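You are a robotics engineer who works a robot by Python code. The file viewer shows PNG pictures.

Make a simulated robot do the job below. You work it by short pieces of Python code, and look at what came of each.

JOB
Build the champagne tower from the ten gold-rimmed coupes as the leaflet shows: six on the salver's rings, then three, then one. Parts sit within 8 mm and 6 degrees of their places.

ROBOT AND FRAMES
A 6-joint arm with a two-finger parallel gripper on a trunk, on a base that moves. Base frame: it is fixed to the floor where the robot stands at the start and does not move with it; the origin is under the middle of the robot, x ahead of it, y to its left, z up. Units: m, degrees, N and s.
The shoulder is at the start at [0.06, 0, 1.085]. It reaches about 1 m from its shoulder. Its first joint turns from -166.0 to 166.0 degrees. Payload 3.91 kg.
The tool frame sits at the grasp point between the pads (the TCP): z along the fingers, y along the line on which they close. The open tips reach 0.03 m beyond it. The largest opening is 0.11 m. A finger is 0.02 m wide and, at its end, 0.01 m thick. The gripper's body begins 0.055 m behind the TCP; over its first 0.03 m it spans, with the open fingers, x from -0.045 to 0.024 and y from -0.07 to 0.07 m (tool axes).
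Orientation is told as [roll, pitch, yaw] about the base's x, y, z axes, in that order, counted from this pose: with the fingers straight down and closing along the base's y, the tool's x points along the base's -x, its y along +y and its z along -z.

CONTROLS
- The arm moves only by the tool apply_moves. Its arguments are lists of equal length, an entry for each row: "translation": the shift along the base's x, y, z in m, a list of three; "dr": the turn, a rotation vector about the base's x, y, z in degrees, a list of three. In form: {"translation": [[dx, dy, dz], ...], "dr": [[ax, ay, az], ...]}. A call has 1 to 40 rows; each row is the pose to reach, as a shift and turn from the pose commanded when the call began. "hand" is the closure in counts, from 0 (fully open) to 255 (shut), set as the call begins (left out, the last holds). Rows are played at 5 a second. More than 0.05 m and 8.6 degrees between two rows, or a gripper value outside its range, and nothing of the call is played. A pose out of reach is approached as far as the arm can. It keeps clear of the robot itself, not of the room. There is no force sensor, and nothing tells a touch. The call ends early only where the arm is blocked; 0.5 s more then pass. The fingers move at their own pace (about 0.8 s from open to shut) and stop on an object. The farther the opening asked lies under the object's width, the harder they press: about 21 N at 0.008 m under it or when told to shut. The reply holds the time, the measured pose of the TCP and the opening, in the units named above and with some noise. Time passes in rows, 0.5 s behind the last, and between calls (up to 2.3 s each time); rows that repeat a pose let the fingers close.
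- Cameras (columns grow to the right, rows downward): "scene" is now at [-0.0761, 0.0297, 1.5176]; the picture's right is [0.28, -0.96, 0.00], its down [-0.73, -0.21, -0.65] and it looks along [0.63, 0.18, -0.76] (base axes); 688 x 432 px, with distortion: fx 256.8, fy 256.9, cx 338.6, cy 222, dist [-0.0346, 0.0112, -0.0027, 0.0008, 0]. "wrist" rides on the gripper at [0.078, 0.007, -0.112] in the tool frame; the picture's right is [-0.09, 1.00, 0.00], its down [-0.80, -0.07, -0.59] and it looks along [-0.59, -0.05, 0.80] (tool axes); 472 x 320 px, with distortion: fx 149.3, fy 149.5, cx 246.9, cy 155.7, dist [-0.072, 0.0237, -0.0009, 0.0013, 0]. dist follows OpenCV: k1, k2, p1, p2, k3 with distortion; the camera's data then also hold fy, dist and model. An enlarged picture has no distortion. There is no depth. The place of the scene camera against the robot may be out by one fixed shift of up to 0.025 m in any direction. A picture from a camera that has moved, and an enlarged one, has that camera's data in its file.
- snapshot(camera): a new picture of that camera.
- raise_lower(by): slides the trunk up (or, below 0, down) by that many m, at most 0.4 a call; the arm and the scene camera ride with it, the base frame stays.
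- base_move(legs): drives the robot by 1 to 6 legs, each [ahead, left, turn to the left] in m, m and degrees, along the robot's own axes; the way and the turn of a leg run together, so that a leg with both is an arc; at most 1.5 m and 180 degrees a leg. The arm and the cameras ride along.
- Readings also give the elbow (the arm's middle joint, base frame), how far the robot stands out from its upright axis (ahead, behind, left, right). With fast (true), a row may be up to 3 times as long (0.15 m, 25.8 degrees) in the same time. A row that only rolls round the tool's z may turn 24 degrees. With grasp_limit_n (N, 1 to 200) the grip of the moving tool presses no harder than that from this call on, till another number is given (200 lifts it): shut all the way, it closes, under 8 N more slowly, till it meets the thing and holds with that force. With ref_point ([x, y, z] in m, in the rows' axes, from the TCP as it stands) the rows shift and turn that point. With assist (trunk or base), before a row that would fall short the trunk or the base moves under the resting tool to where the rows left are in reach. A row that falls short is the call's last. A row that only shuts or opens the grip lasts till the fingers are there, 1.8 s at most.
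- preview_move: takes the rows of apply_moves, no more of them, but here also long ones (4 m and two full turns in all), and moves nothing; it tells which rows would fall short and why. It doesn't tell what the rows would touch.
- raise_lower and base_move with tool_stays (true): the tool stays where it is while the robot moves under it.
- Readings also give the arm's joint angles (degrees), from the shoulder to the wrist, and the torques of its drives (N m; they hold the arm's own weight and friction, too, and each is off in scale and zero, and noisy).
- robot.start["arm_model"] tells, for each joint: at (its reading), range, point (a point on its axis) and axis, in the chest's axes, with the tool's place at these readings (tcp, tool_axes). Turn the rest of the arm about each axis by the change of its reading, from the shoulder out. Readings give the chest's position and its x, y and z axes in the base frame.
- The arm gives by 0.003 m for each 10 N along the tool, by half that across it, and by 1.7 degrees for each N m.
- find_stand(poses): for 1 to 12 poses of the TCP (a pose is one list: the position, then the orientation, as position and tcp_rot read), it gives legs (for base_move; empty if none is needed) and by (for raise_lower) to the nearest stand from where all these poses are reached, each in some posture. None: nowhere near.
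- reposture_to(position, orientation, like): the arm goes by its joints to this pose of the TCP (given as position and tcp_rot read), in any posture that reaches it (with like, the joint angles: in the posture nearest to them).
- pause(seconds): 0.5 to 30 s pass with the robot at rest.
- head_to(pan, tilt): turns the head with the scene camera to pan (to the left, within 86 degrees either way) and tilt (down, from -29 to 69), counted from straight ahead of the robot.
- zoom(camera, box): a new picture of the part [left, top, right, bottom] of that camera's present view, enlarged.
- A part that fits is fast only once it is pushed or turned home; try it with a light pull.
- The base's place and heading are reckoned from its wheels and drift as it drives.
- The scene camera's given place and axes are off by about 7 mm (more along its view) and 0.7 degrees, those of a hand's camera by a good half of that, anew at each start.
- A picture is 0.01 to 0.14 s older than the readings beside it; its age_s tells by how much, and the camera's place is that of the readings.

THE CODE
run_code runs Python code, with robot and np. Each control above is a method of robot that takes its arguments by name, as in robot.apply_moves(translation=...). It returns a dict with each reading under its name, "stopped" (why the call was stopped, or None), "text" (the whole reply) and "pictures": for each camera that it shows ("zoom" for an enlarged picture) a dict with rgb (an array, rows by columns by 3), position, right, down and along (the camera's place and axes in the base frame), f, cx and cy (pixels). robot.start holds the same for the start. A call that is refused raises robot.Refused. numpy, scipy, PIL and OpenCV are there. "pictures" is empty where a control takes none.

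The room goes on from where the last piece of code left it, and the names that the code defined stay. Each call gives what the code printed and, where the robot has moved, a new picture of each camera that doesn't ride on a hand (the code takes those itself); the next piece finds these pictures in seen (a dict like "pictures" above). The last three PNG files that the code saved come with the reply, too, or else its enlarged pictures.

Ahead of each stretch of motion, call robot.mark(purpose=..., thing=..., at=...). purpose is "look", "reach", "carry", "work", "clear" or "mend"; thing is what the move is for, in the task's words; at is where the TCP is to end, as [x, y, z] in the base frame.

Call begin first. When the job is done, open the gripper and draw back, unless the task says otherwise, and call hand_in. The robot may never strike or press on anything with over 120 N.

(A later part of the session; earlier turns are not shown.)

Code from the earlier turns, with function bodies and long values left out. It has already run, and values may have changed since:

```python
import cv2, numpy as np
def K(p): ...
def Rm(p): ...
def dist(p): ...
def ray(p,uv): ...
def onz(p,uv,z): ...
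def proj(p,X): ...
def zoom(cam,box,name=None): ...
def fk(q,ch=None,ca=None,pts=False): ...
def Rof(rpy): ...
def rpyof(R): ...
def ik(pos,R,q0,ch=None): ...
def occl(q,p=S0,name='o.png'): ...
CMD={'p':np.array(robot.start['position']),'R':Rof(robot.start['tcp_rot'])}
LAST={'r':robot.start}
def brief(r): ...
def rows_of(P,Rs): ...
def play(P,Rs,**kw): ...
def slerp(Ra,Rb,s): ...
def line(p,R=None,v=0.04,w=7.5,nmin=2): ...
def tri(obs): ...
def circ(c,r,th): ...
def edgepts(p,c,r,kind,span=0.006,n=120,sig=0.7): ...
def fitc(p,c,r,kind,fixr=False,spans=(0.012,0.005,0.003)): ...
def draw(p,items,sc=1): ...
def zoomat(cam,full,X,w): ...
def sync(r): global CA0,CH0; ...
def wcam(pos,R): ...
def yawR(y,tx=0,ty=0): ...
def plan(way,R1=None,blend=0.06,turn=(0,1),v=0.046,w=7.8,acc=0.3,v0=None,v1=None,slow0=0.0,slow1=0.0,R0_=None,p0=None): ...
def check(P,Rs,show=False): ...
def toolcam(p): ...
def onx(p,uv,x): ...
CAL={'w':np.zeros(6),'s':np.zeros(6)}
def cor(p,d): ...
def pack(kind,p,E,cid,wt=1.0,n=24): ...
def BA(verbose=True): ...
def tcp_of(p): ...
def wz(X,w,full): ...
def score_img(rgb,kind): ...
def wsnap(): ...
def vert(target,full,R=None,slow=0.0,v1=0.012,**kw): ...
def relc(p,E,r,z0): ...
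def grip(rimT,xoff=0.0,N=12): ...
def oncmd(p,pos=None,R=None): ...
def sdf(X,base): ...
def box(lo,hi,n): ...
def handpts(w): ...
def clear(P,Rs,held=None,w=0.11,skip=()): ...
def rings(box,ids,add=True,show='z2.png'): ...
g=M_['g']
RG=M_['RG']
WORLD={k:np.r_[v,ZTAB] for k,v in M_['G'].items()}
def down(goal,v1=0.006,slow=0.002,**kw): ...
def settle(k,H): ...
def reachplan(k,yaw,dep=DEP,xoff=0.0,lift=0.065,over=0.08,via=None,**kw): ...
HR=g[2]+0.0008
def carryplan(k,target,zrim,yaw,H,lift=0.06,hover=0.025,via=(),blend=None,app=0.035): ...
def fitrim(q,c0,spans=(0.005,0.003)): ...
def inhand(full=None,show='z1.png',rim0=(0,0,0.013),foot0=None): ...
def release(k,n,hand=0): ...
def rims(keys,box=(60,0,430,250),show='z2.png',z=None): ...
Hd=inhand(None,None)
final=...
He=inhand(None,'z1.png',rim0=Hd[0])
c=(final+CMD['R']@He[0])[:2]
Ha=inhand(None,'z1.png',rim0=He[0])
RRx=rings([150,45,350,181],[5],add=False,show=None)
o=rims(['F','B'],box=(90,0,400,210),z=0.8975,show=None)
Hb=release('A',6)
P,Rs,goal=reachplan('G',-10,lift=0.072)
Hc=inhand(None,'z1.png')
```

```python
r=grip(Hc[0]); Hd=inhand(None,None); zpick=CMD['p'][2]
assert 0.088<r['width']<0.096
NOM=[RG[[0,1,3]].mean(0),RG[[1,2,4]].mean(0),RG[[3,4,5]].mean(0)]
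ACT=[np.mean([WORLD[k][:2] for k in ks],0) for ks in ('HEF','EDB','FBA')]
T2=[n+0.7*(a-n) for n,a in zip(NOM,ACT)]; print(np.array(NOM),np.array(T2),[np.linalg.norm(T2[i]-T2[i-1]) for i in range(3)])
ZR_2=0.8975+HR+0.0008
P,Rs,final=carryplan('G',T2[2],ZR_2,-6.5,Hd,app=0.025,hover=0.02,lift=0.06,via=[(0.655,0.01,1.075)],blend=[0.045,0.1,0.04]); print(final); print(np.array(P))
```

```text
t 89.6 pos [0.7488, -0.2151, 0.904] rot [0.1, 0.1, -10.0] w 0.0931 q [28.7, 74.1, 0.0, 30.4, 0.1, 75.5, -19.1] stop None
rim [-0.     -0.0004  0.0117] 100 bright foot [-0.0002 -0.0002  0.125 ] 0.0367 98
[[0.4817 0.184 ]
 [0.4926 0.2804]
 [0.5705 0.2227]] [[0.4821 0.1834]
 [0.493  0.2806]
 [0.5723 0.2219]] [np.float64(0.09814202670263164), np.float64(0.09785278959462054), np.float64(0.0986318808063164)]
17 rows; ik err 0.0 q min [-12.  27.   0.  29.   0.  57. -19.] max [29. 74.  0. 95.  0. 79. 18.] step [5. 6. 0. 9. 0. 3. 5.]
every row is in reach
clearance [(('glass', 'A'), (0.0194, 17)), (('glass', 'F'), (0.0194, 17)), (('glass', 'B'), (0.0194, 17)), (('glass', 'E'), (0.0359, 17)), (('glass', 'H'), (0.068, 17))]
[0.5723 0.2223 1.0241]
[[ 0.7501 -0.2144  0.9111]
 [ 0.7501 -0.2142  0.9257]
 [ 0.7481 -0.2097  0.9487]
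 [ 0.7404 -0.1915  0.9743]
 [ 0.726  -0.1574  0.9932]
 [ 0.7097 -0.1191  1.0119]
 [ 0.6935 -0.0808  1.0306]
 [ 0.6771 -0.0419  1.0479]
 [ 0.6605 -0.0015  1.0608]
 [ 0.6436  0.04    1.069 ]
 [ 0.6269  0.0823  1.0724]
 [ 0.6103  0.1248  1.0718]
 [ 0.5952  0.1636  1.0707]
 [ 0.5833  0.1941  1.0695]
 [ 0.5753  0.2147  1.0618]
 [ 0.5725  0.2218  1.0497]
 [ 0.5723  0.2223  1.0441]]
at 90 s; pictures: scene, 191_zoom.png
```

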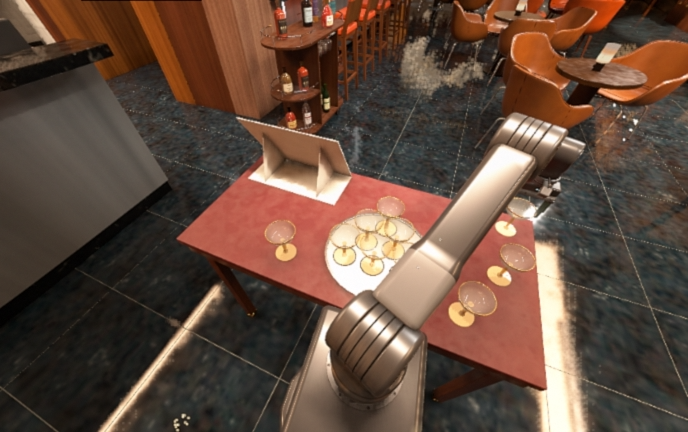

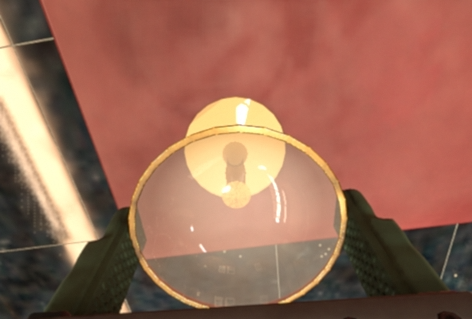

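```python
robot.mark(purpose='carry',thing='coupe 7 to the far place of the second tier',at=final.round(4).tolist())
r=play(P,Rs); print(r['chest position'],r['trunk travel left (down, up)'],r['elbow'])
He=inhand(None,'z1.png',rim0=Hd[0])
o=rims(['F','B','A','E','H','D'],box=(130,0,370,163),z=0.8975)
```

```text
t 94.0 pos [0.5715, 0.2215, 1.0441] rot [0.3, 0.2, -6.4] w 0.0931 q [-11.8, 27.8, 0.0, 95.3, 0.3, 57.0, 17.8] stop None
[0.0777, 0.2008, 1.0856] [-0.5, 0.04] [0.2927, 0.2302, 1.4889]
rim [ 0.     -0.0003  0.0123] 79 gold foot [-0.0003 -0.0003  0.1256] 0.0359 105
F free [ 1.3 -1.2] 0.0459 fixed r [ 1.3 -1.1] 61 gold
B free [ 0.7 -1.5] 0.0457 fixed r [ 1.  -1.8] 48 bright
A free [ 0.8 -1.2] 0.046 fixed r [ 0.8 -1.2] 69 bright
E free [ 1.7 -1.9] 0.0459 fixed r [ 1.6 -1.9] 41 bright
H free [ 1.2 -2.5] 0.046 fixed r [ 1.2 -2.5] 77 bright
D free [ 1.5 -1.6] 0.046 fixed r [ 1.5 -1.6] 56 bright
at 94 s; pictures: scene, z1.png, z2.png
```

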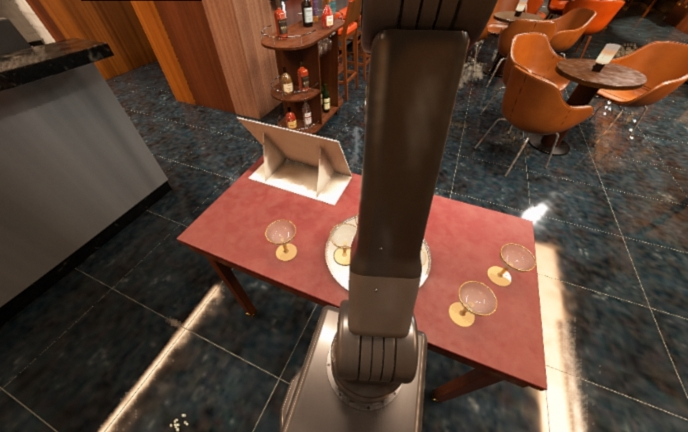

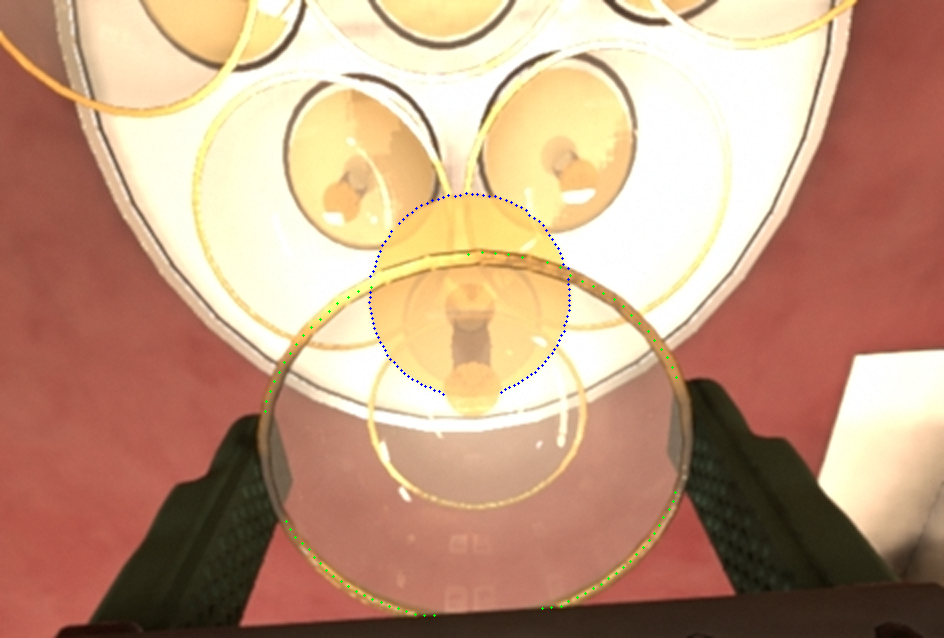

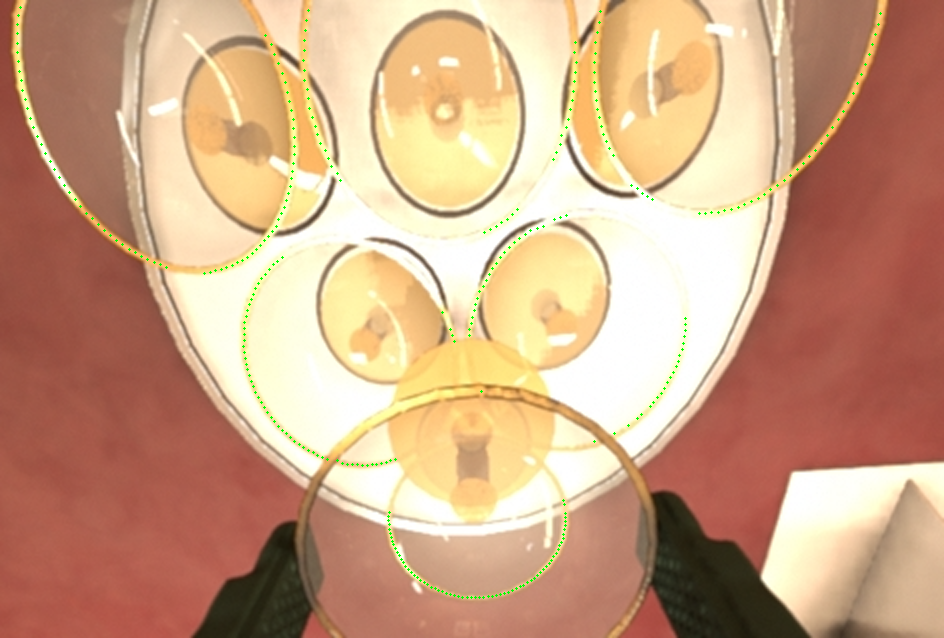

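```python
r=down(final+[0.0,-0.0008,0.0002],v1=0.004,slow=0.006); print(r['joint torques'])
Ha=inhand(None,'z1.png',rim0=He[0])
o=rims(['F','B','A','E','H','D'],box=(130,0,370,163),z=0.8975,show=None)
```

```text
t 95.3 pos [0.5739, 0.2214, 1.0239] rot [0.3, 0.2, -6.4] w 0.0931 q [-11.7, 29.8, 0.0, 96.3, 0.3, 54.0, 17.7] stop None
[-0.34, -14.81, 0.82, -8.51, -1.03, -0.04, -0.05]
rim [-0.     -0.0003  0.0123] 82 gold foot [-0.0004 -0.0003  0.1256] 0.0359 104
F free [ 0.  -1.1] 0.0459 fixed r [ 0. -1.] 62 gold
B free [ 0.8 -1.2] 0.045 fixed r [ 0.  -1.8] 60 gold
A free [-0.  -0.9] 0.0458 fixed r [-0.1 -0.9] 77 gold
E free [ 0.8 -2.1] 0.0458 fixed r [ 0.6 -2. ] 42 bright
H free [-0.2 -2.4] 0.0461 fixed r [-0.1 -2.4] 58 bright
D free [ 0.  -1.5] 0.046 fixed r [ 0.1 -1.5] 56 bright
at 95 s; pictures: scene, z1.png
```

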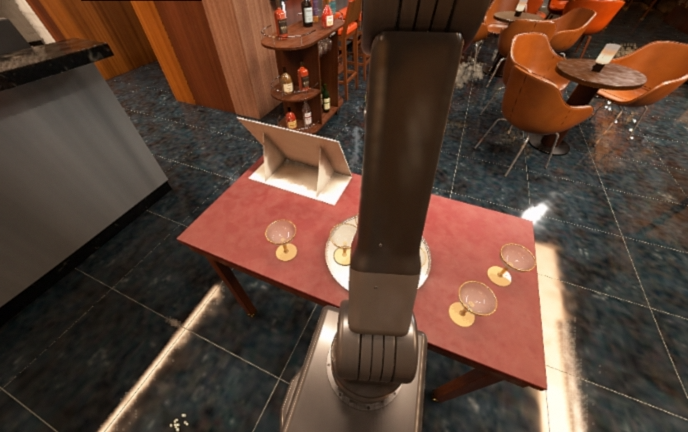

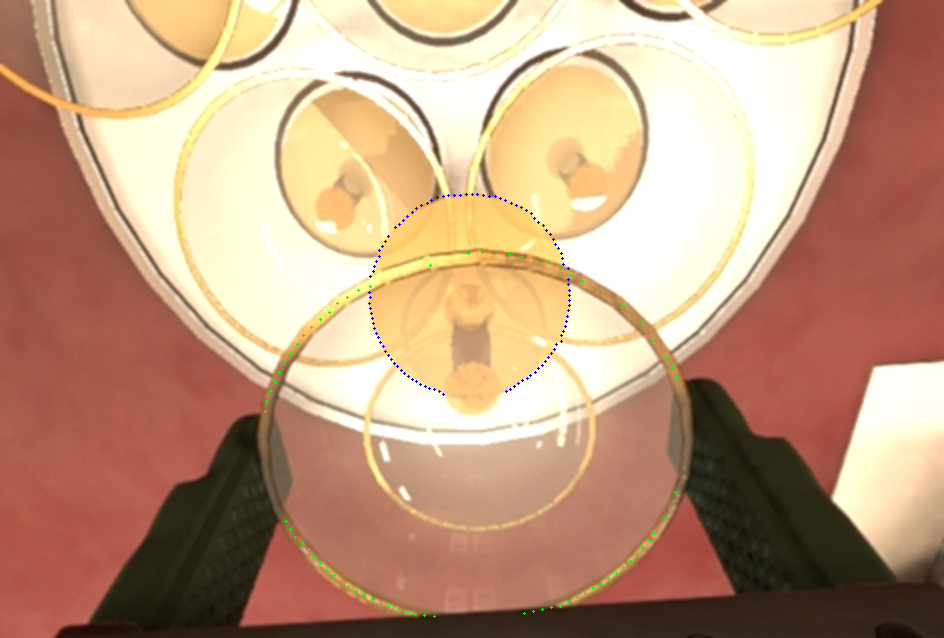

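```python
Hb=release('G',7); print(LAST['r']['joint torques'])
print('foot moved',(Hb[1]-Ha[1])*1e3)
o=rims(['F','B','A','E','H','D'],box=(130,0,370,163),z=0.8975,show=None)
```

```text
t 96.0 pos [0.5713, 0.2217, 1.0236] rot [0.3, 0.2, -6.4] w 0.1097 q [-11.7, 29.8, 0.0, 96.3, 0.3, 53.9, 17.7] stop None
rim [ 0.     -0.0001  0.0114] 100 gold foot [-0.0004 -0.0002  0.1247] 0.0359 105
moved (tool mm) [ 0.0308  0.2274 -0.9148]
G now at [0.5723 0.2215 0.8988] rim z 1.0129306835235514
[-0.76, -14.29, 0.55, -9.04, -0.87, -0.1, -0.16]
foot moved [-0.0381  0.1427 -0.9148]
F free [ 0.4 -1.2] 0.046 fixed r [ 0.4 -1.1] 62 gold
B free [ 1.1 -0.9] 0.0452 fixed r [ 0.5 -1.4] 65 gold
A free [ 0.6 -0.9] 0.0459 fixed r [ 0.5 -0.9] 87 gold
E free [ 2.3 -2.2] 0.0459 fixed r [ 2.2 -2.2] 37 bright
H free [-0.  -2.6] 0.0462 fixed r [ 0.2 -2.6] 62 bright
D free [ 0.1 -1.2] 0.0462 fixed r [ 0.4 -1.2] 48 bright
at 96 s; pictures: scene, z2.png
```

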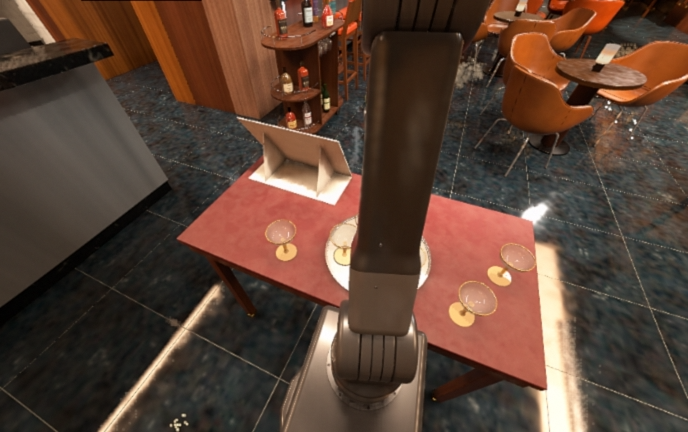

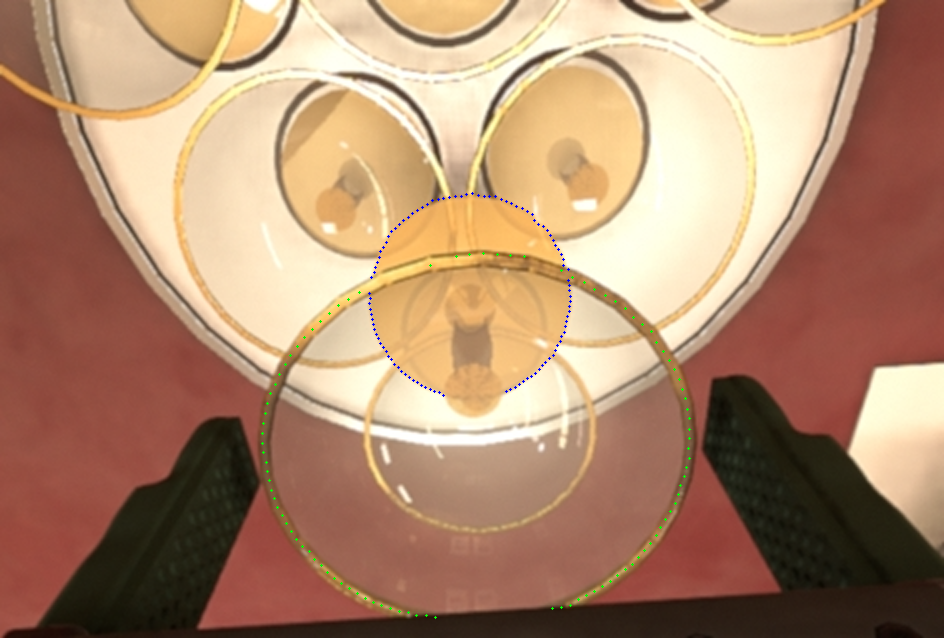

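```python
ZR_2=1.0128
P,Rs,goal=reachplan('I',3,lift=0.062,via=[(0.556,0.04,1.08)])
robot.mark(purpose='reach',thing='coupe 8',at=goal.round(4).tolist())
r=play(P,Rs)
Hc=inhand(None,'z1.png'); print('rim in world',CMD['p']+CMD['R']@Hc[0])
p=zoom('scene',[315,165,450,300],'z3.png')
```

```text
17 rows; ik err 0.0 q min [-12.  24.   0.  80.   0.  47. -39.] max [36. 52.  0. 96.  0. 63. 18.] step [6. 4. 0. 3. 0. 4. 7.]
every row is in reach
clearance [(('hand', 'G'), (0.0075, 1)), (('hand', 'I'), (0.0076, 17)), (('hand', 'B'), (0.0975, 1)), (('hand', 'F'), (0.0975, 1)), (('hand', 'A'), (0.1005, 1))]
t 100.5 pos [0.5326, -0.1672, 0.9045] rot [0.1, 0.0, 2.8] w 0.1097 q [35.5, 51.4, 0.0, 81.5, 0.1, 47.1, -38.6] stop None
rim [ 0.0006 -0.0019  0.0119] 96 bright foot [ 0.0008 -0.0017  0.1252] 0.0366 97
rim in world [ 0.5322 -0.17    0.8935]
at 101 s; pictures: scene, z1.png, z3.png
```

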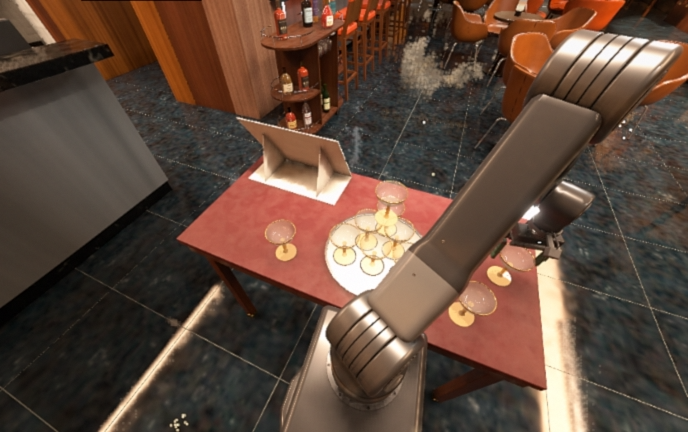

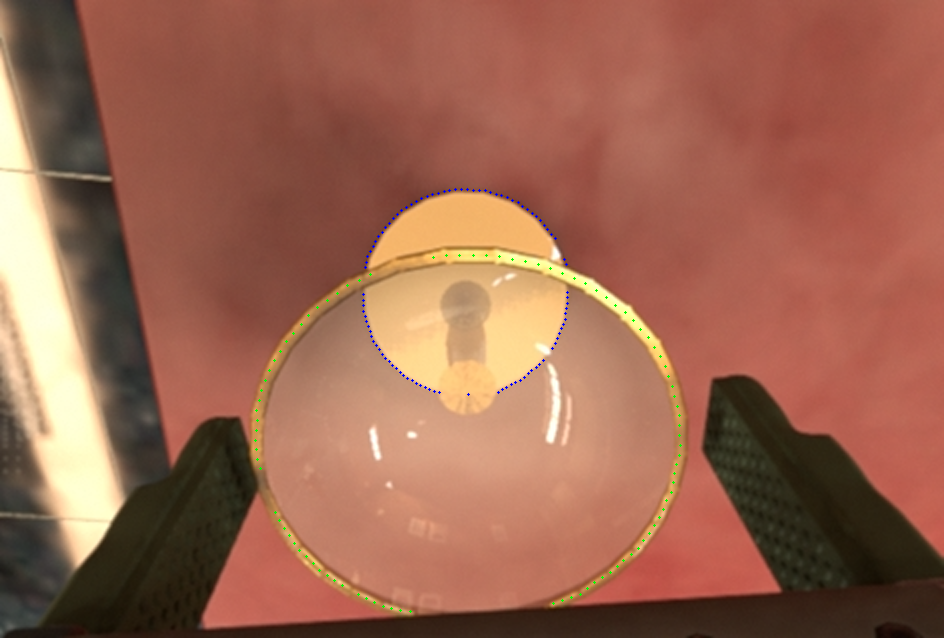

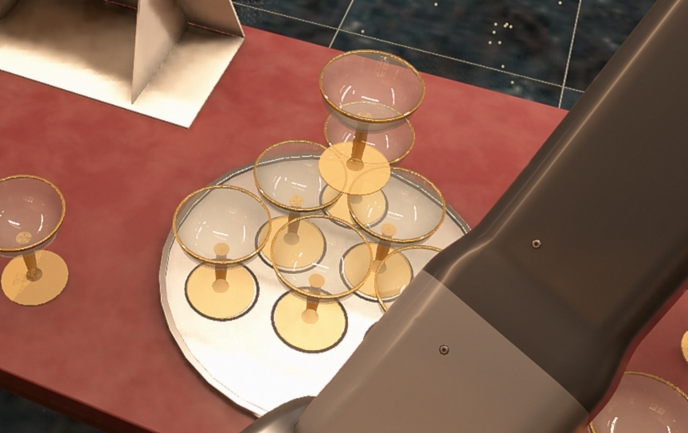

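```python
r=grip(Hc[0]); Hd=inhand(None,None); zpick=CMD['p'][2]
assert 0.088<r['width']<0.096
P,Rs,final=carryplan('I',T2[0],ZR_2,10,Hd,app=0.027,hover=0.02,lift=0.075,via=[(0.49,-0.02,1.078)],blend=[0.055,0.09,0.04]); print(final); print(np.array(P)[5:])
robot.mark(purpose='carry',thing='coupe 8 to the right place of the second tier',at=final.round(4).tolist())
r=play(P,Rs)
He=inhand(None,'z1.png',rim0=Hd[0])
o=rims(['H','E','F'],box=(140,20,380,183),z=0.8975)
o2=rims(['G'],box=(190,110,330,205),z=ZR_2,show='z3.png')
```

```text
t 102.1 pos [0.532, -0.1707, 0.9057] rot [-0.1, 0.1, 2.8] w 0.0903 q [35.7, 51.5, 0.0, 81.3, -0.2, 47.2, -38.5] stop None
rim [-0.     -0.0004  0.012 ] 88 bright foot [ 0.0002 -0.0001  0.1253] 0.0366 101
15 rows; ik err 0.0 q min [ -8.  16.   0.  80.   0.  48. -39.] max [ 36.  51.   0. 110.   0.  59.  -2.] step [7. 5. 0. 5. 0. 3. 6.]
every row is in reach
clearance [(('glass', 'G'), (0.0063, 15)), (('glass', 'H'), (0.0198, 15)), (('glass', 'F'), (0.0198, 15)), (('glass', 'E'), (0.0198, 15)), (('glass', 'B'), (0.0355, 15))]
[0.4819 0.1838 1.0248]
[[ 0.5102 -0.0906  1.032 ]
 [ 0.5006 -0.0513  1.0529]
 [ 0.4933 -0.0087  1.0672]
 [ 0.4885  0.0359  1.0744]
 [ 0.486   0.0814  1.0749]
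 [ 0.4844  0.1229  1.0736]
 [ 0.4831  0.1554  1.072 ]
 [ 0.4822  0.1767  1.0629]
 [ 0.482   0.1833  1.0503]
 [ 0.4819  0.1838  1.0448]]
t 106.2 pos [0.4811, 0.1827, 1.0441] rot [0.2, 0.1, 9.9] w 0.0903 q [-8.3, 18.0, 0.0, 109.6, 0.3, 52.5, -2.0] stop None
rim [ 0.0001 -0.0002  0.0119] 77 gold foot [-0.0002 -0.      0.1252] 0.0358 106
H free [ 0.2 -1.5] 0.046 fixed r [ 0.2 -1.6] 76 bright
E free [ 1.  -0.9] 0.0462 fixed r [ 0.9 -0.7] 84 bright
F free [1.  0.1] 0.0458 fixed r [0.9 0.2] 60 gold
G free [-5.3  0.7] 0.0419 fixed r [-0.7  1.3] 28 gold
at 106 s; pictures: scene, z1.png, z2.png, z3.png
```

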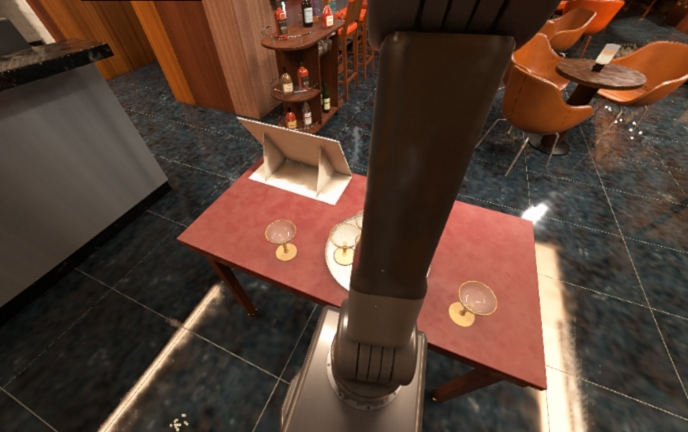

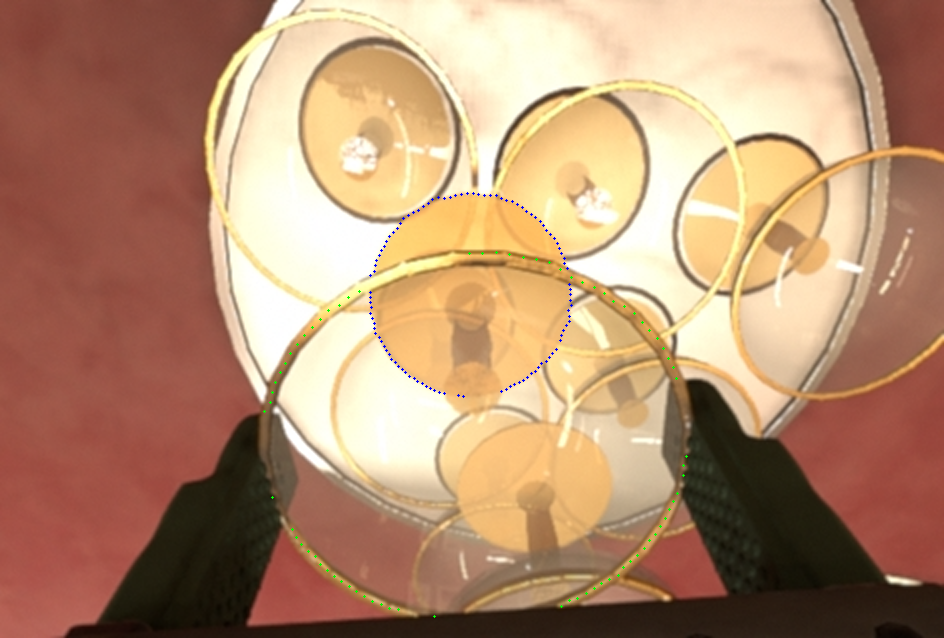

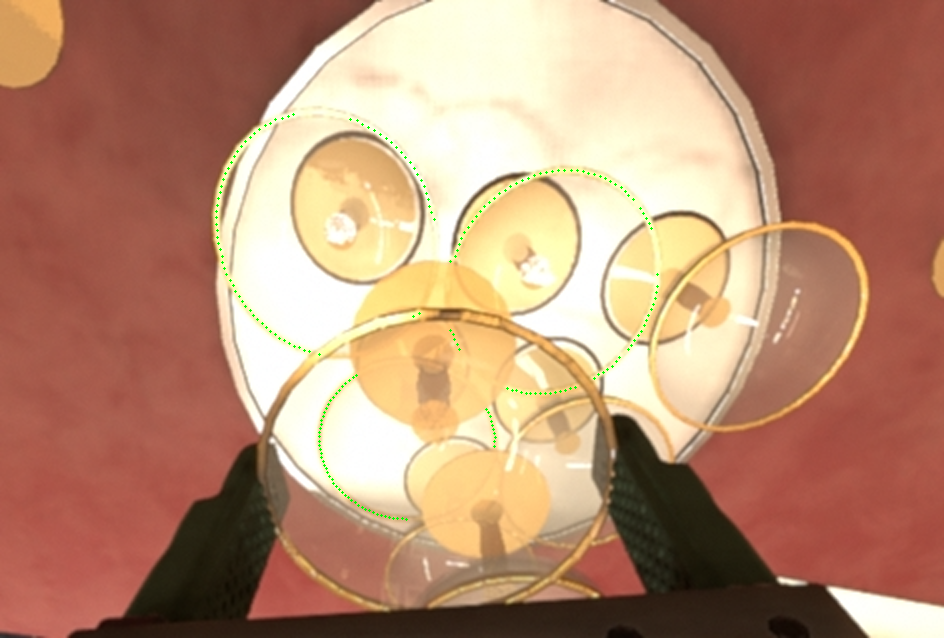

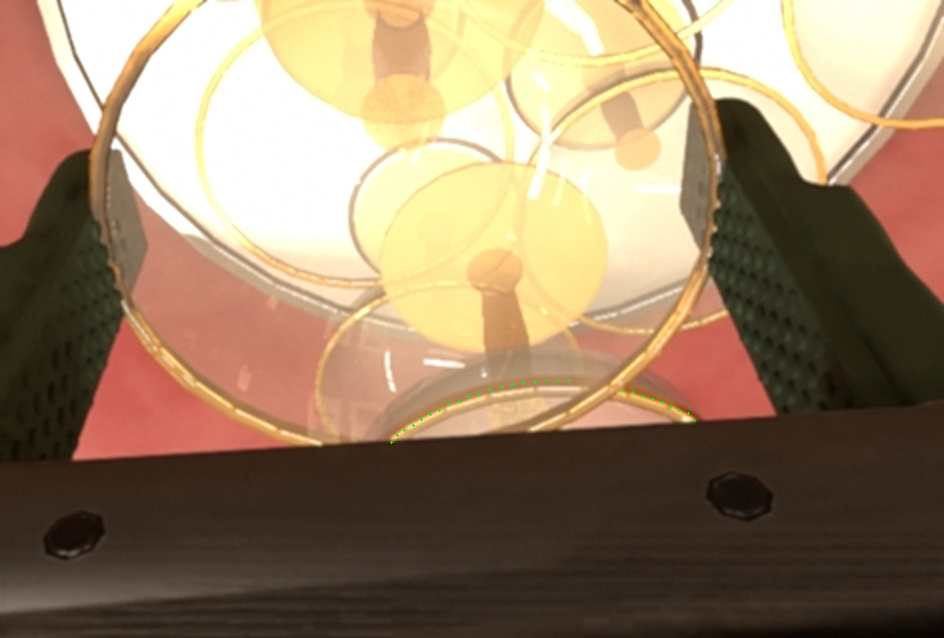

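```python
r=down(final+[-0.0004,-0.0006,0.0],v1=0.004,slow=0.006); print(r['joint torques'])
Ha=inhand(None,'z1.png',rim0=He[0])
o=rims(['H','E','F'],box=(140,20,380,183),z=0.8975,show=None)
```

```text
t 107.4 pos [0.481, 0.1815, 1.0251] rot [0.2, 0.1, 9.9] w 0.0903 q [-8.2, 20.3, 0.0, 111.0, 0.3, 48.9, -2.1] stop None
[-0.2, -11.15, 0.9, -9.31, -1.01, -0.1, -0.09]
rim [ 0.     -0.0002  0.012 ] 82 gold foot [-0.0002 -0.0001  0.1253] 0.0359 101
H free [ 0.1 -1.6] 0.046 fixed r [ 0.1 -1.6] 71 bright
E free [ 0.8 -1. ] 0.0461 fixed r [ 0.7 -0.9] 57 bright
F free [ 0.7 -0. ] 0.0457 fixed r [0.7 0.1] 64 gold
at 107 s; pictures: scene, z1.png
```

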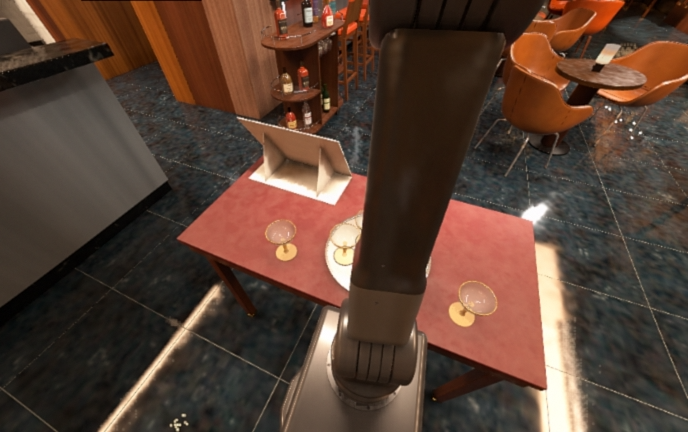

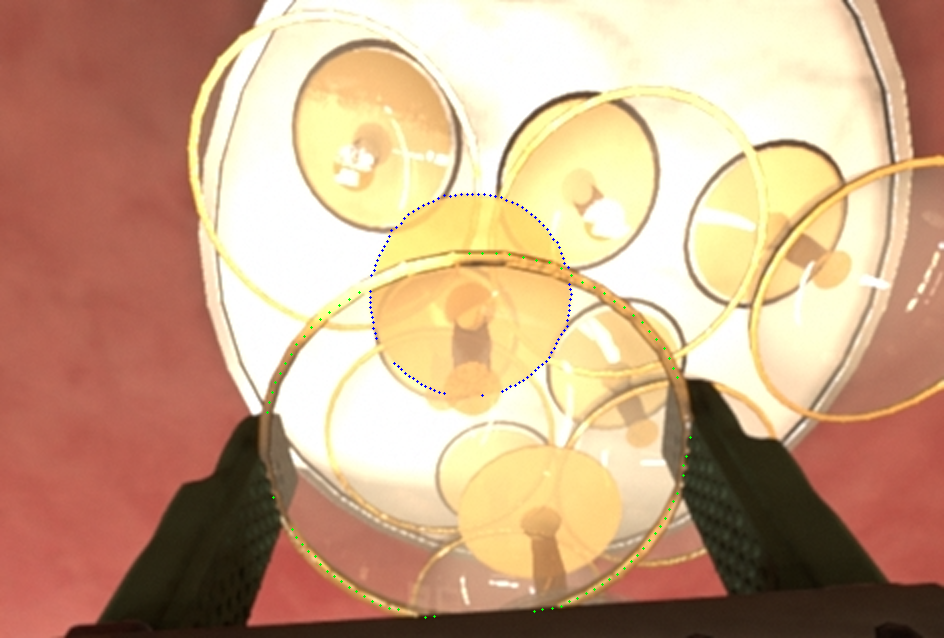

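```python
Hb=release('I',8); print('foot moved',(Hb[1]-Ha[1])*1e3)
assert np.linalg.norm(Hb[0][:2])<0.003 and np.linalg.norm((Hb[1]-Ha[1])[:2])<0.002
P,Rs,goal=reachplan('C',-35,lift=0.065,via=[(0.455,0.37,1.085)])
robot.mark(purpose='reach',thing='coupe 9',at=goal.round(4).tolist())
r=play(P,Rs)
Hc=inhand(None,'z1.png'); print('rim in world',CMD['p']+CMD['R']@Hc[0])
PZ=zoom('scene',[315,165,460,305],'z3.png')
```

```text
t 108.2 pos [0.4828, 0.1828, 1.0238] rot [0.2, 0.1, 9.9] w 0.11 q [-8.2, 20.4, 0.0, 110.9, 0.3, 48.9, -2.1] stop None
rim [0.0004 0.0001 0.0119] 98 gold foot [ 0.0002 -0.0003  0.1252] 0.0359 100
moved (tool mm) [ 0.412   0.2712 -0.0777]
I now at [0.4811 0.1832 0.8988] rim z 1.0128754710137908
foot moved [ 0.3099 -0.1858 -0.0777]
17 rows; ik err 0.0 q min [-57.  13.   0.  98.   0.  37.  -2.] max [ -8.  44.   0. 111.   0.  60.  91.] step [ 7.  5.  0.  2.  0.  4. 13.]
every row is in reach
clearance [(('hand', 'I'), (0.0075, 2)), (('hand', 'C'), (0.0076, 17)), (('hand', 'G'), (0.0447, 1)), (('hand', 'D'), (0.094, 17)), (('hand', 'E'), (0.0978, 1))]
t 112.4 pos [0.4322, 0.5297, 0.9056] rot [0.0, 0.0, -35.1] w 0.11 q [-56.9, 43.9, 0.0, 99.2, 0.1, 36.8, 91.6] stop None
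rim [-0.0017 -0.0015  0.0126] 99 bright foot [-0.0011 -0.0011  0.1259] 0.0367 102
rim in world [0.4326 0.528  0.8928]
at 112 s; pictures: scene, z2.png, z1.png, z3.png
```

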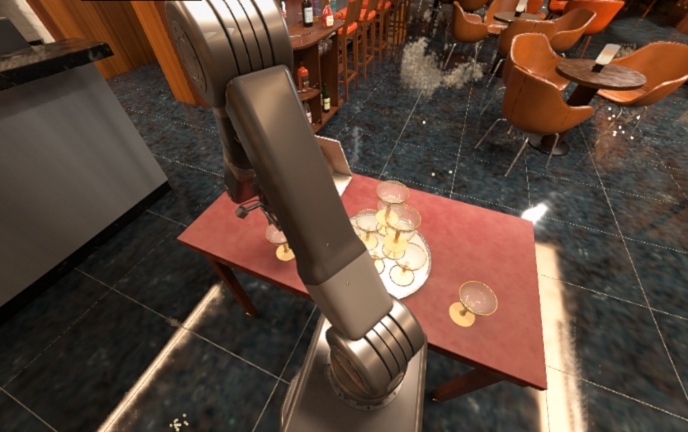

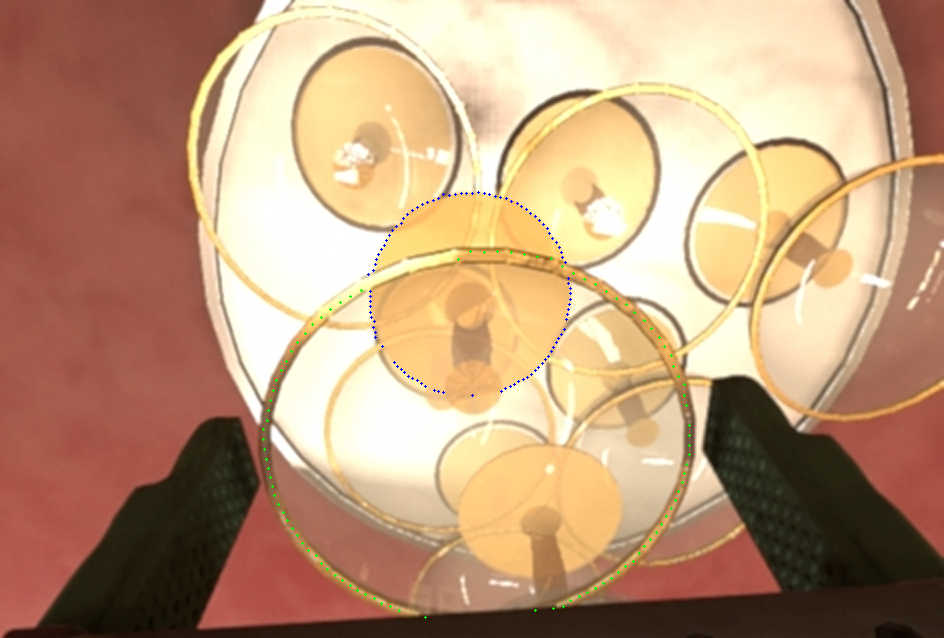

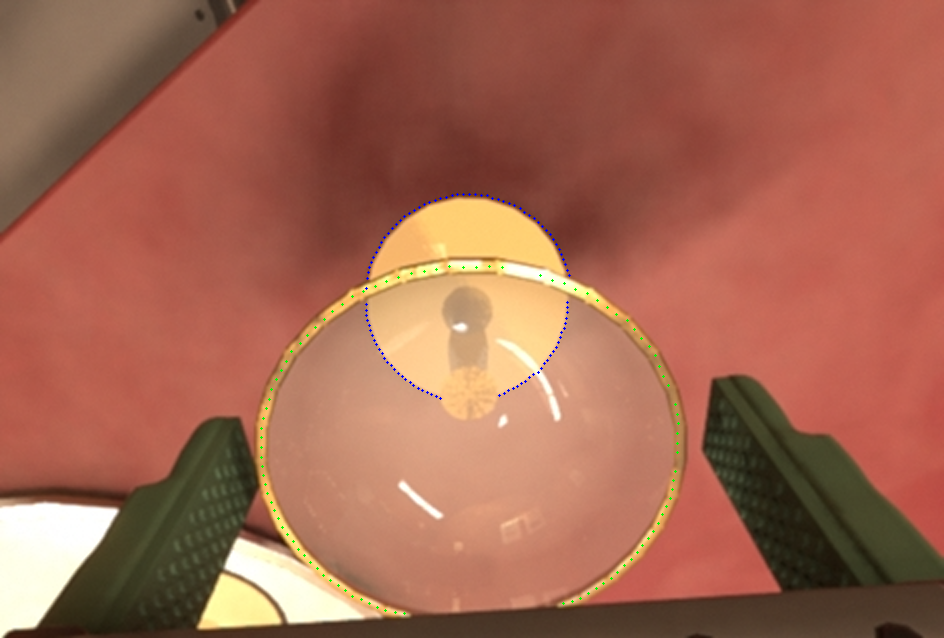

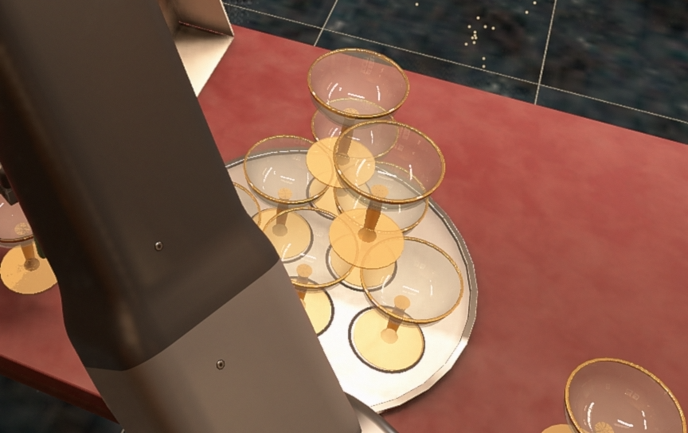

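```python
r=grip(Hc[0]); Hd=inhand(None,None); zpick=CMD['p'][2]
assert 0.088<r['width']<0.096
print({k:np.linalg.norm(WORLD[k][:2]-T2[1]) for k in 'GI'})
P,Rs,final=carryplan('C',T2[1],ZR_2,-66.5,Hd,app=0.027,hover=0.02,lift=0.168,blend=[0.11,0.04]); print(final); print(np.array(P))
```

```text
t 113.7 pos [0.4316, 0.5277, 0.9064] rot [-0.3, 0.1, -35.1] w 0.0905 q [-56.8, 43.8, 0.0, 99.4, 0.0, 37.0, 91.6] stop None
rim [-0.0013 -0.0002  0.0131] 99 bright foot [-0.0006  0.0006  0.1264] 0.0367 107
{'G': np.float64(0.09889762058401778), 'I': np.float64(0.09812110699842834)}
14 rows; ik err 0.0 q min [-57.  17.   0.  97.   0.  37.  90.] max [-23.  43.   0. 106.   0.  59. 100.] step [6. 5. 0. 2. 0. 5. 3.]
every row is in reach
clearance [(('glass', 'I'), (0.0065, 14)), (('glass', 'G'), (0.007, 14)), (('glass', 'D'), (0.0198, 14)), (('glass', 'B'), (0.0198, 14)), (('glass', 'E'), (0.0198, 14))]
[0.4927 0.2818 1.0259]
[[0.4312 0.5289 0.9105]
 [0.4312 0.5289 0.9241]
 [0.4312 0.5289 0.946 ]
 [0.4313 0.5285 0.9764]
 [0.4331 0.5213 1.0144]
 [0.439  0.4975 1.0503]
 [0.4485 0.4593 1.0692]
 [0.4591 0.4168 1.0732]
 [0.4697 0.3741 1.0731]
 [0.4791 0.3364 1.073 ]
 [0.4864 0.307  1.0719]
 [0.4912 0.2879 1.063 ]
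 [0.4926 0.2822 1.051 ]
 [0.4927 0.2818 1.0459]]
at 114 s; pictures: scene, 231_zoom.png
```

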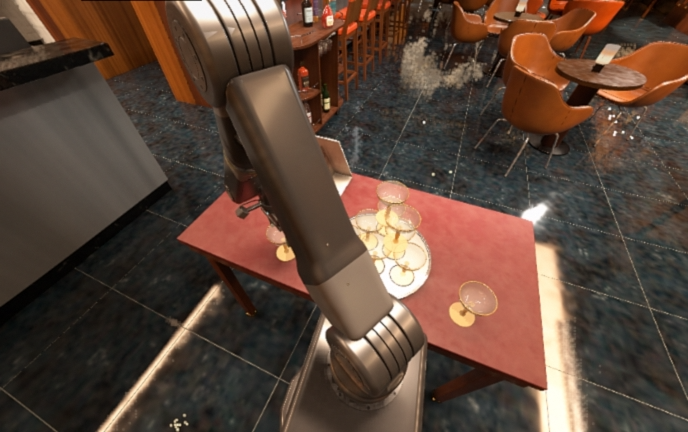

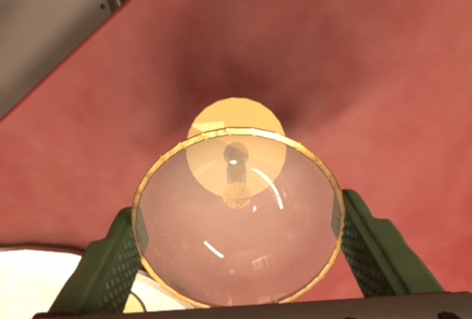

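```python
robot.mark(purpose='carry',thing='coupe 9 to the left place of the second tier',at=final.round(4).tolist())
r=play(P,Rs)
He=inhand(None,'z1.png',rim0=Hd[0])
o=rims(['D','E','B'],box=(130,20,370,183),z=0.8975)
```

```text
t 116.8 pos [0.4932, 0.2801, 1.0455] rot [-0.2, -0.1, -66.7] w 0.0904 q [-23.4, 20.1, 0.0, 106.6, -0.1, 53.4, 89.7] stop None
rim [-0.0018 -0.0002  0.0134] 72 gold foot [-0.0011  0.0005  0.1267] 0.0359 97
D free [-1.3  0.6] 0.0452 fixed r [-0.4  0.6] 63 gold
E free [ 0.1 -0. ] 0.0458 fixed r [ 0.2 -0.1] 36 gold
B free [3.3 2.8] 0.0424 fixed r [ 1.1 -0.5] 43 gold
at 117 s; pictures: scene, z1.png, z2.png
```

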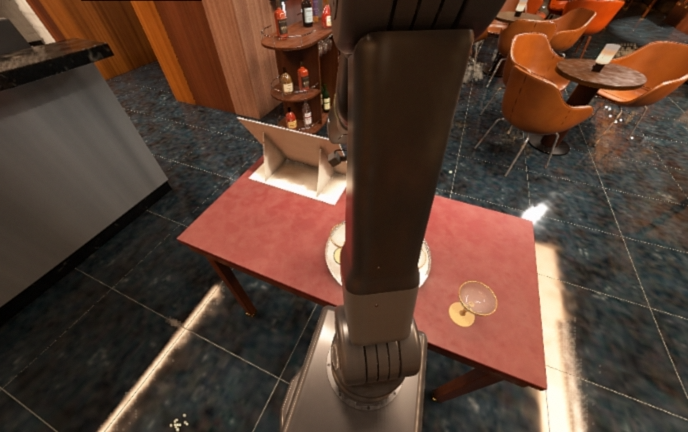

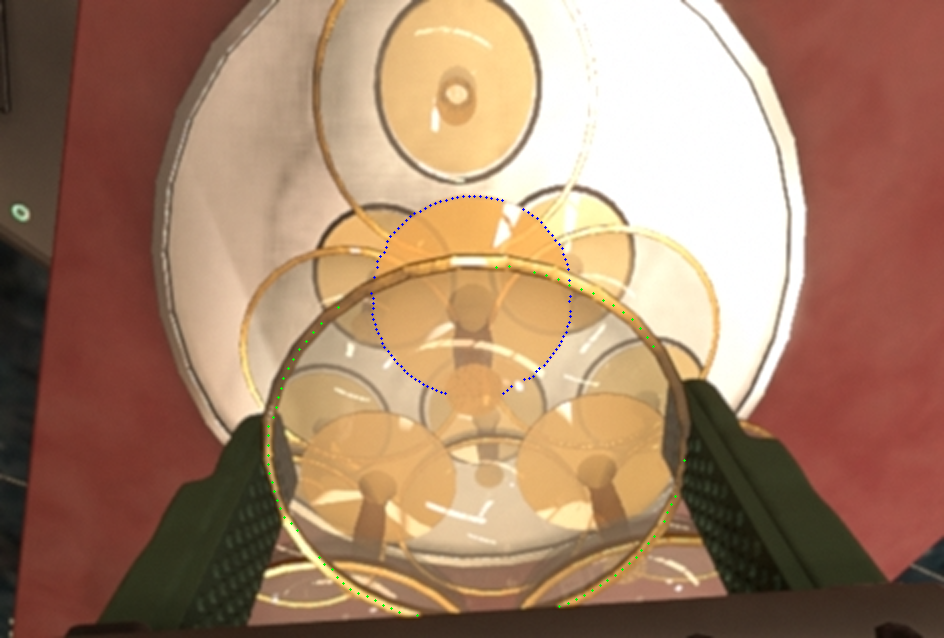

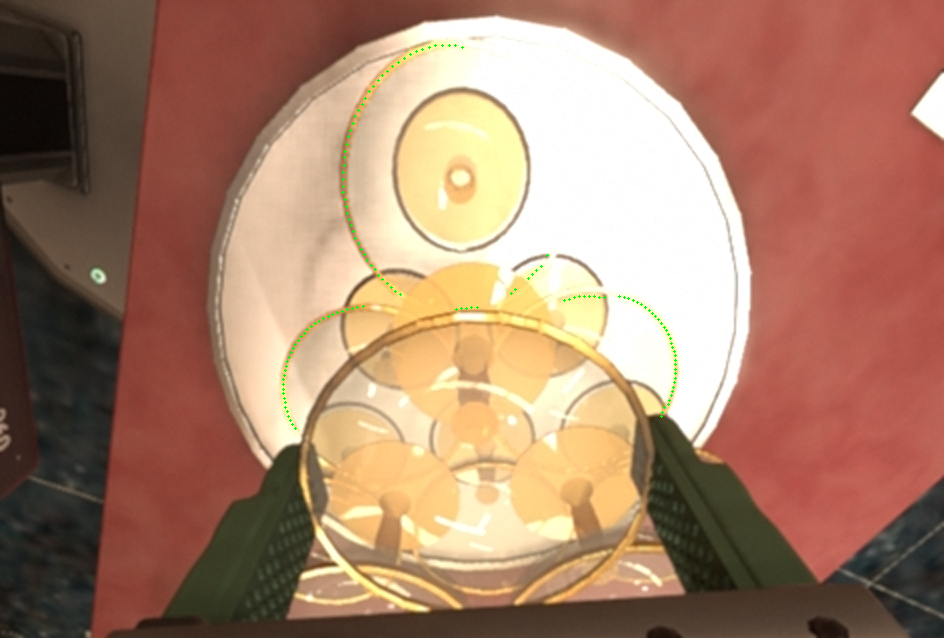

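```python
r=down(final+[-0.0005,0.0005,0.0001],v1=0.004,slow=0.006); print(r['joint torques'])
Ha=inhand(None,'z1.png',rim0=He[0])
o=rims(['D','E','B'],box=(130,20,370,183),z=0.8975,show=None)
```

```text
t 118.1 pos [0.4921, 0.2794, 1.0266] rot [-0.2, -0.1, -66.6] w 0.0904 q [-23.5, 22.2, 0.0, 107.9, -0.1, 50.0, 89.8] stop None
[-0.93, -11.71, 0.55, -9.1, -1.06, -0.2, -0.06]
rim [-0.0017 -0.0003  0.0132] 70 gold foot [-0.001   0.0006  0.1265] 0.0358 96
D free [-0.6  0.3] 0.0457 fixed r [-0.4  0.3] 65 gold
E free [ 0.3 -0.3] 0.0461 fixed r [ 0.1 -0.2] 38 gold
B free [ 1.  -1.6] 0.0478 fixed r [-0.5 -0.5] 52 bright
at 118 s; pictures: scene, z1.png
```

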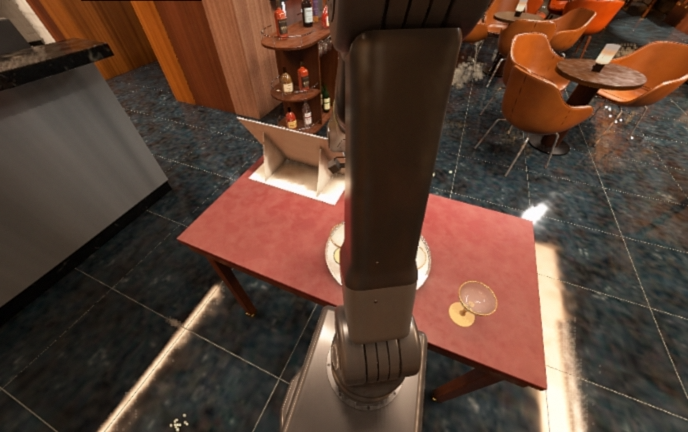

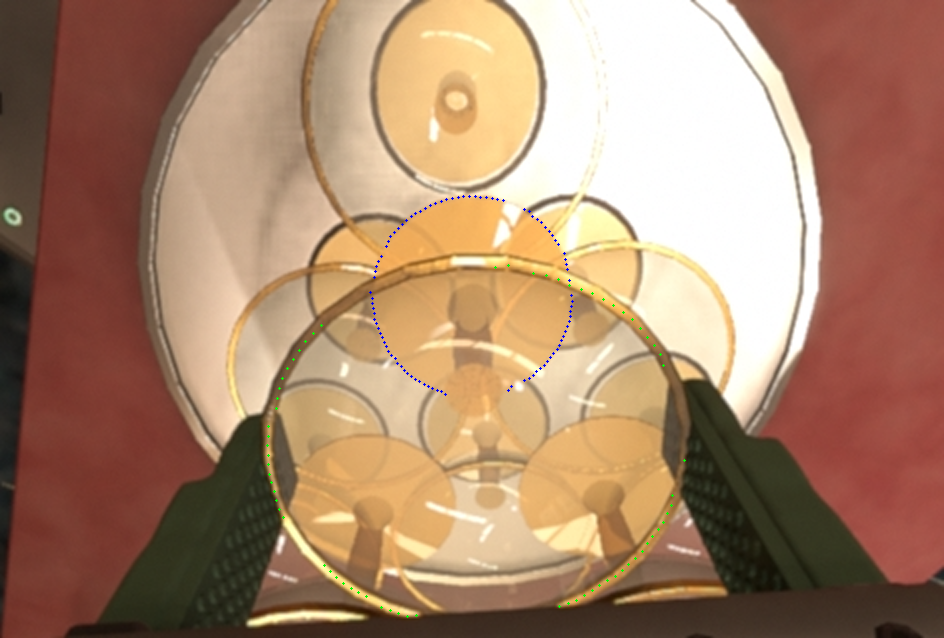

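```python
Hb=release('C',9); print('foot moved',(Hb[1]-Ha[1])*1e3)
assert np.linalg.norm(Hb[0][:2])<0.003 and np.linalg.norm((Hb[1]-Ha[1])[:2])<0.002
WORLD['J'][:2]+=[-0.0003,-0.0012]
P,Rs,goal=reachplan('J',-45,lift=0.068,via=[(0.41,0.05,1.09)]); print(np.array(P))
```

```text
t 119.1 pos [0.4922, 0.2799, 1.0268] rot [-0.2, -0.1, -66.6] w 0.1099 q [-23.5, 22.3, 0.0, 107.8, -0.1, 50.1, 89.9] stop None
rim [0.0019 0.     0.0101] 82 bright foot [-0.0001  0.0002  0.1234] 0.0353 98
moved (tool mm) [ 3.6621  0.3035 -3.1346]
C now at [0.4914 0.2841 0.9018] rim z 1.0158770216798174
foot moved [ 0.8801 -0.3706 -3.1346]
17 rows; ik err 0.0 q min [-23.   9.   0. 105.   0.  26.   9.] max [ 36.  38.   0. 117.   0.  61.  90.] step [ 8.  6.  0.  3.  0.  6. 11.]
every row is in reach
clearance [(('hand', 'C'), (0.0076, 1)), (('hand', 'J'), (0.0076, 17)), (('hand', 'I'), (0.0293, 2)), (('hand', 'G'), (0.0306, 2)), (('hand', 'H'), (0.0872, 17))]
[[ 0.4922  0.2823  1.032 ]
 [ 0.4922  0.2823  1.0478]
 [ 0.4911  0.2794  1.073 ]
 [ 0.4821  0.2539  1.0928]
 [ 0.4675  0.2125  1.0928]
 [ 0.4524  0.1698  1.0921]
 [ 0.4373  0.1272  1.0909]
 [ 0.422   0.0851  1.0846]
 [ 0.407   0.0449  1.0702]
 [ 0.3931  0.0095  1.046 ]
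 [ 0.3805 -0.0206  1.0146]
 [ 0.3714 -0.0425  0.9795]
 [ 0.3692 -0.0479  0.95  ]
 [ 0.3691 -0.048   0.9332]
 [ 0.3691 -0.048   0.9223]
 [ 0.3691 -0.048   0.9114]
 [ 0.3691 -0.048   0.9054]]
at 119 s; pictures: scene, z2.png
```

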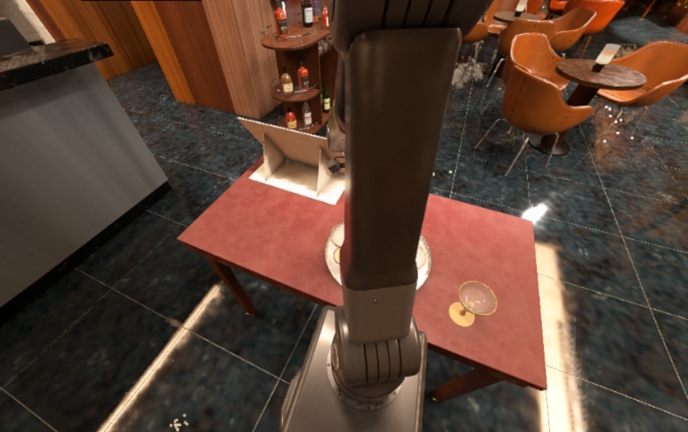

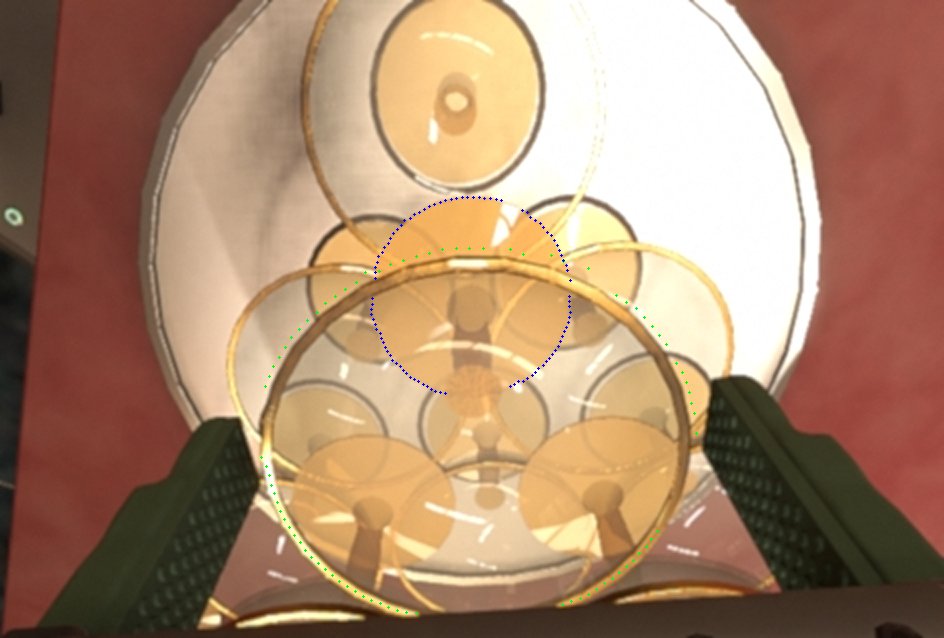

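```python
q=cor(toolcam(Hb[2]),CAL['w']); c,rr,E,e=fitc(q,Ha[0],g[3],'gold',spans=(0.003,0.002)); a=relc(Hb[2],E,g[3],c[2]); print(a,len(E),(a-Ha[0])*1e3)
settle('C',(a,))
robot.mark(purpose='reach',thing='coupe 10',at=goal.round(4).tolist())
r=play(P,Rs)
Hc=inhand(None,'z1.png'); print('rim in world',CMD['p']+CMD['R']@Hc[0])
PZ=zoom('scene',[305,160,455,305],'z3.png')
```

```text
[-0.002  -0.0006  0.0136] 53 [-0.2666 -0.2929  0.3713]
C now at [0.4924 0.2803 0.8983] rim z 1.0123711406948144
t 123.5 pos [0.3684, -0.0487, 0.9046] rot [0.2, 0.0, -45.1] w 0.1099 q [35.5, 37.4, 0.0, 116.9, 0.2, 25.7, 9.1] stop None
rim [-0.0005  0.0005  0.0119] 89 bright foot [-0.0001  0.0003  0.1252] 0.0366 100
rim in world [ 0.3698 -0.048   0.8935]
at 124 s; pictures: scene, z1.png, z3.png
```

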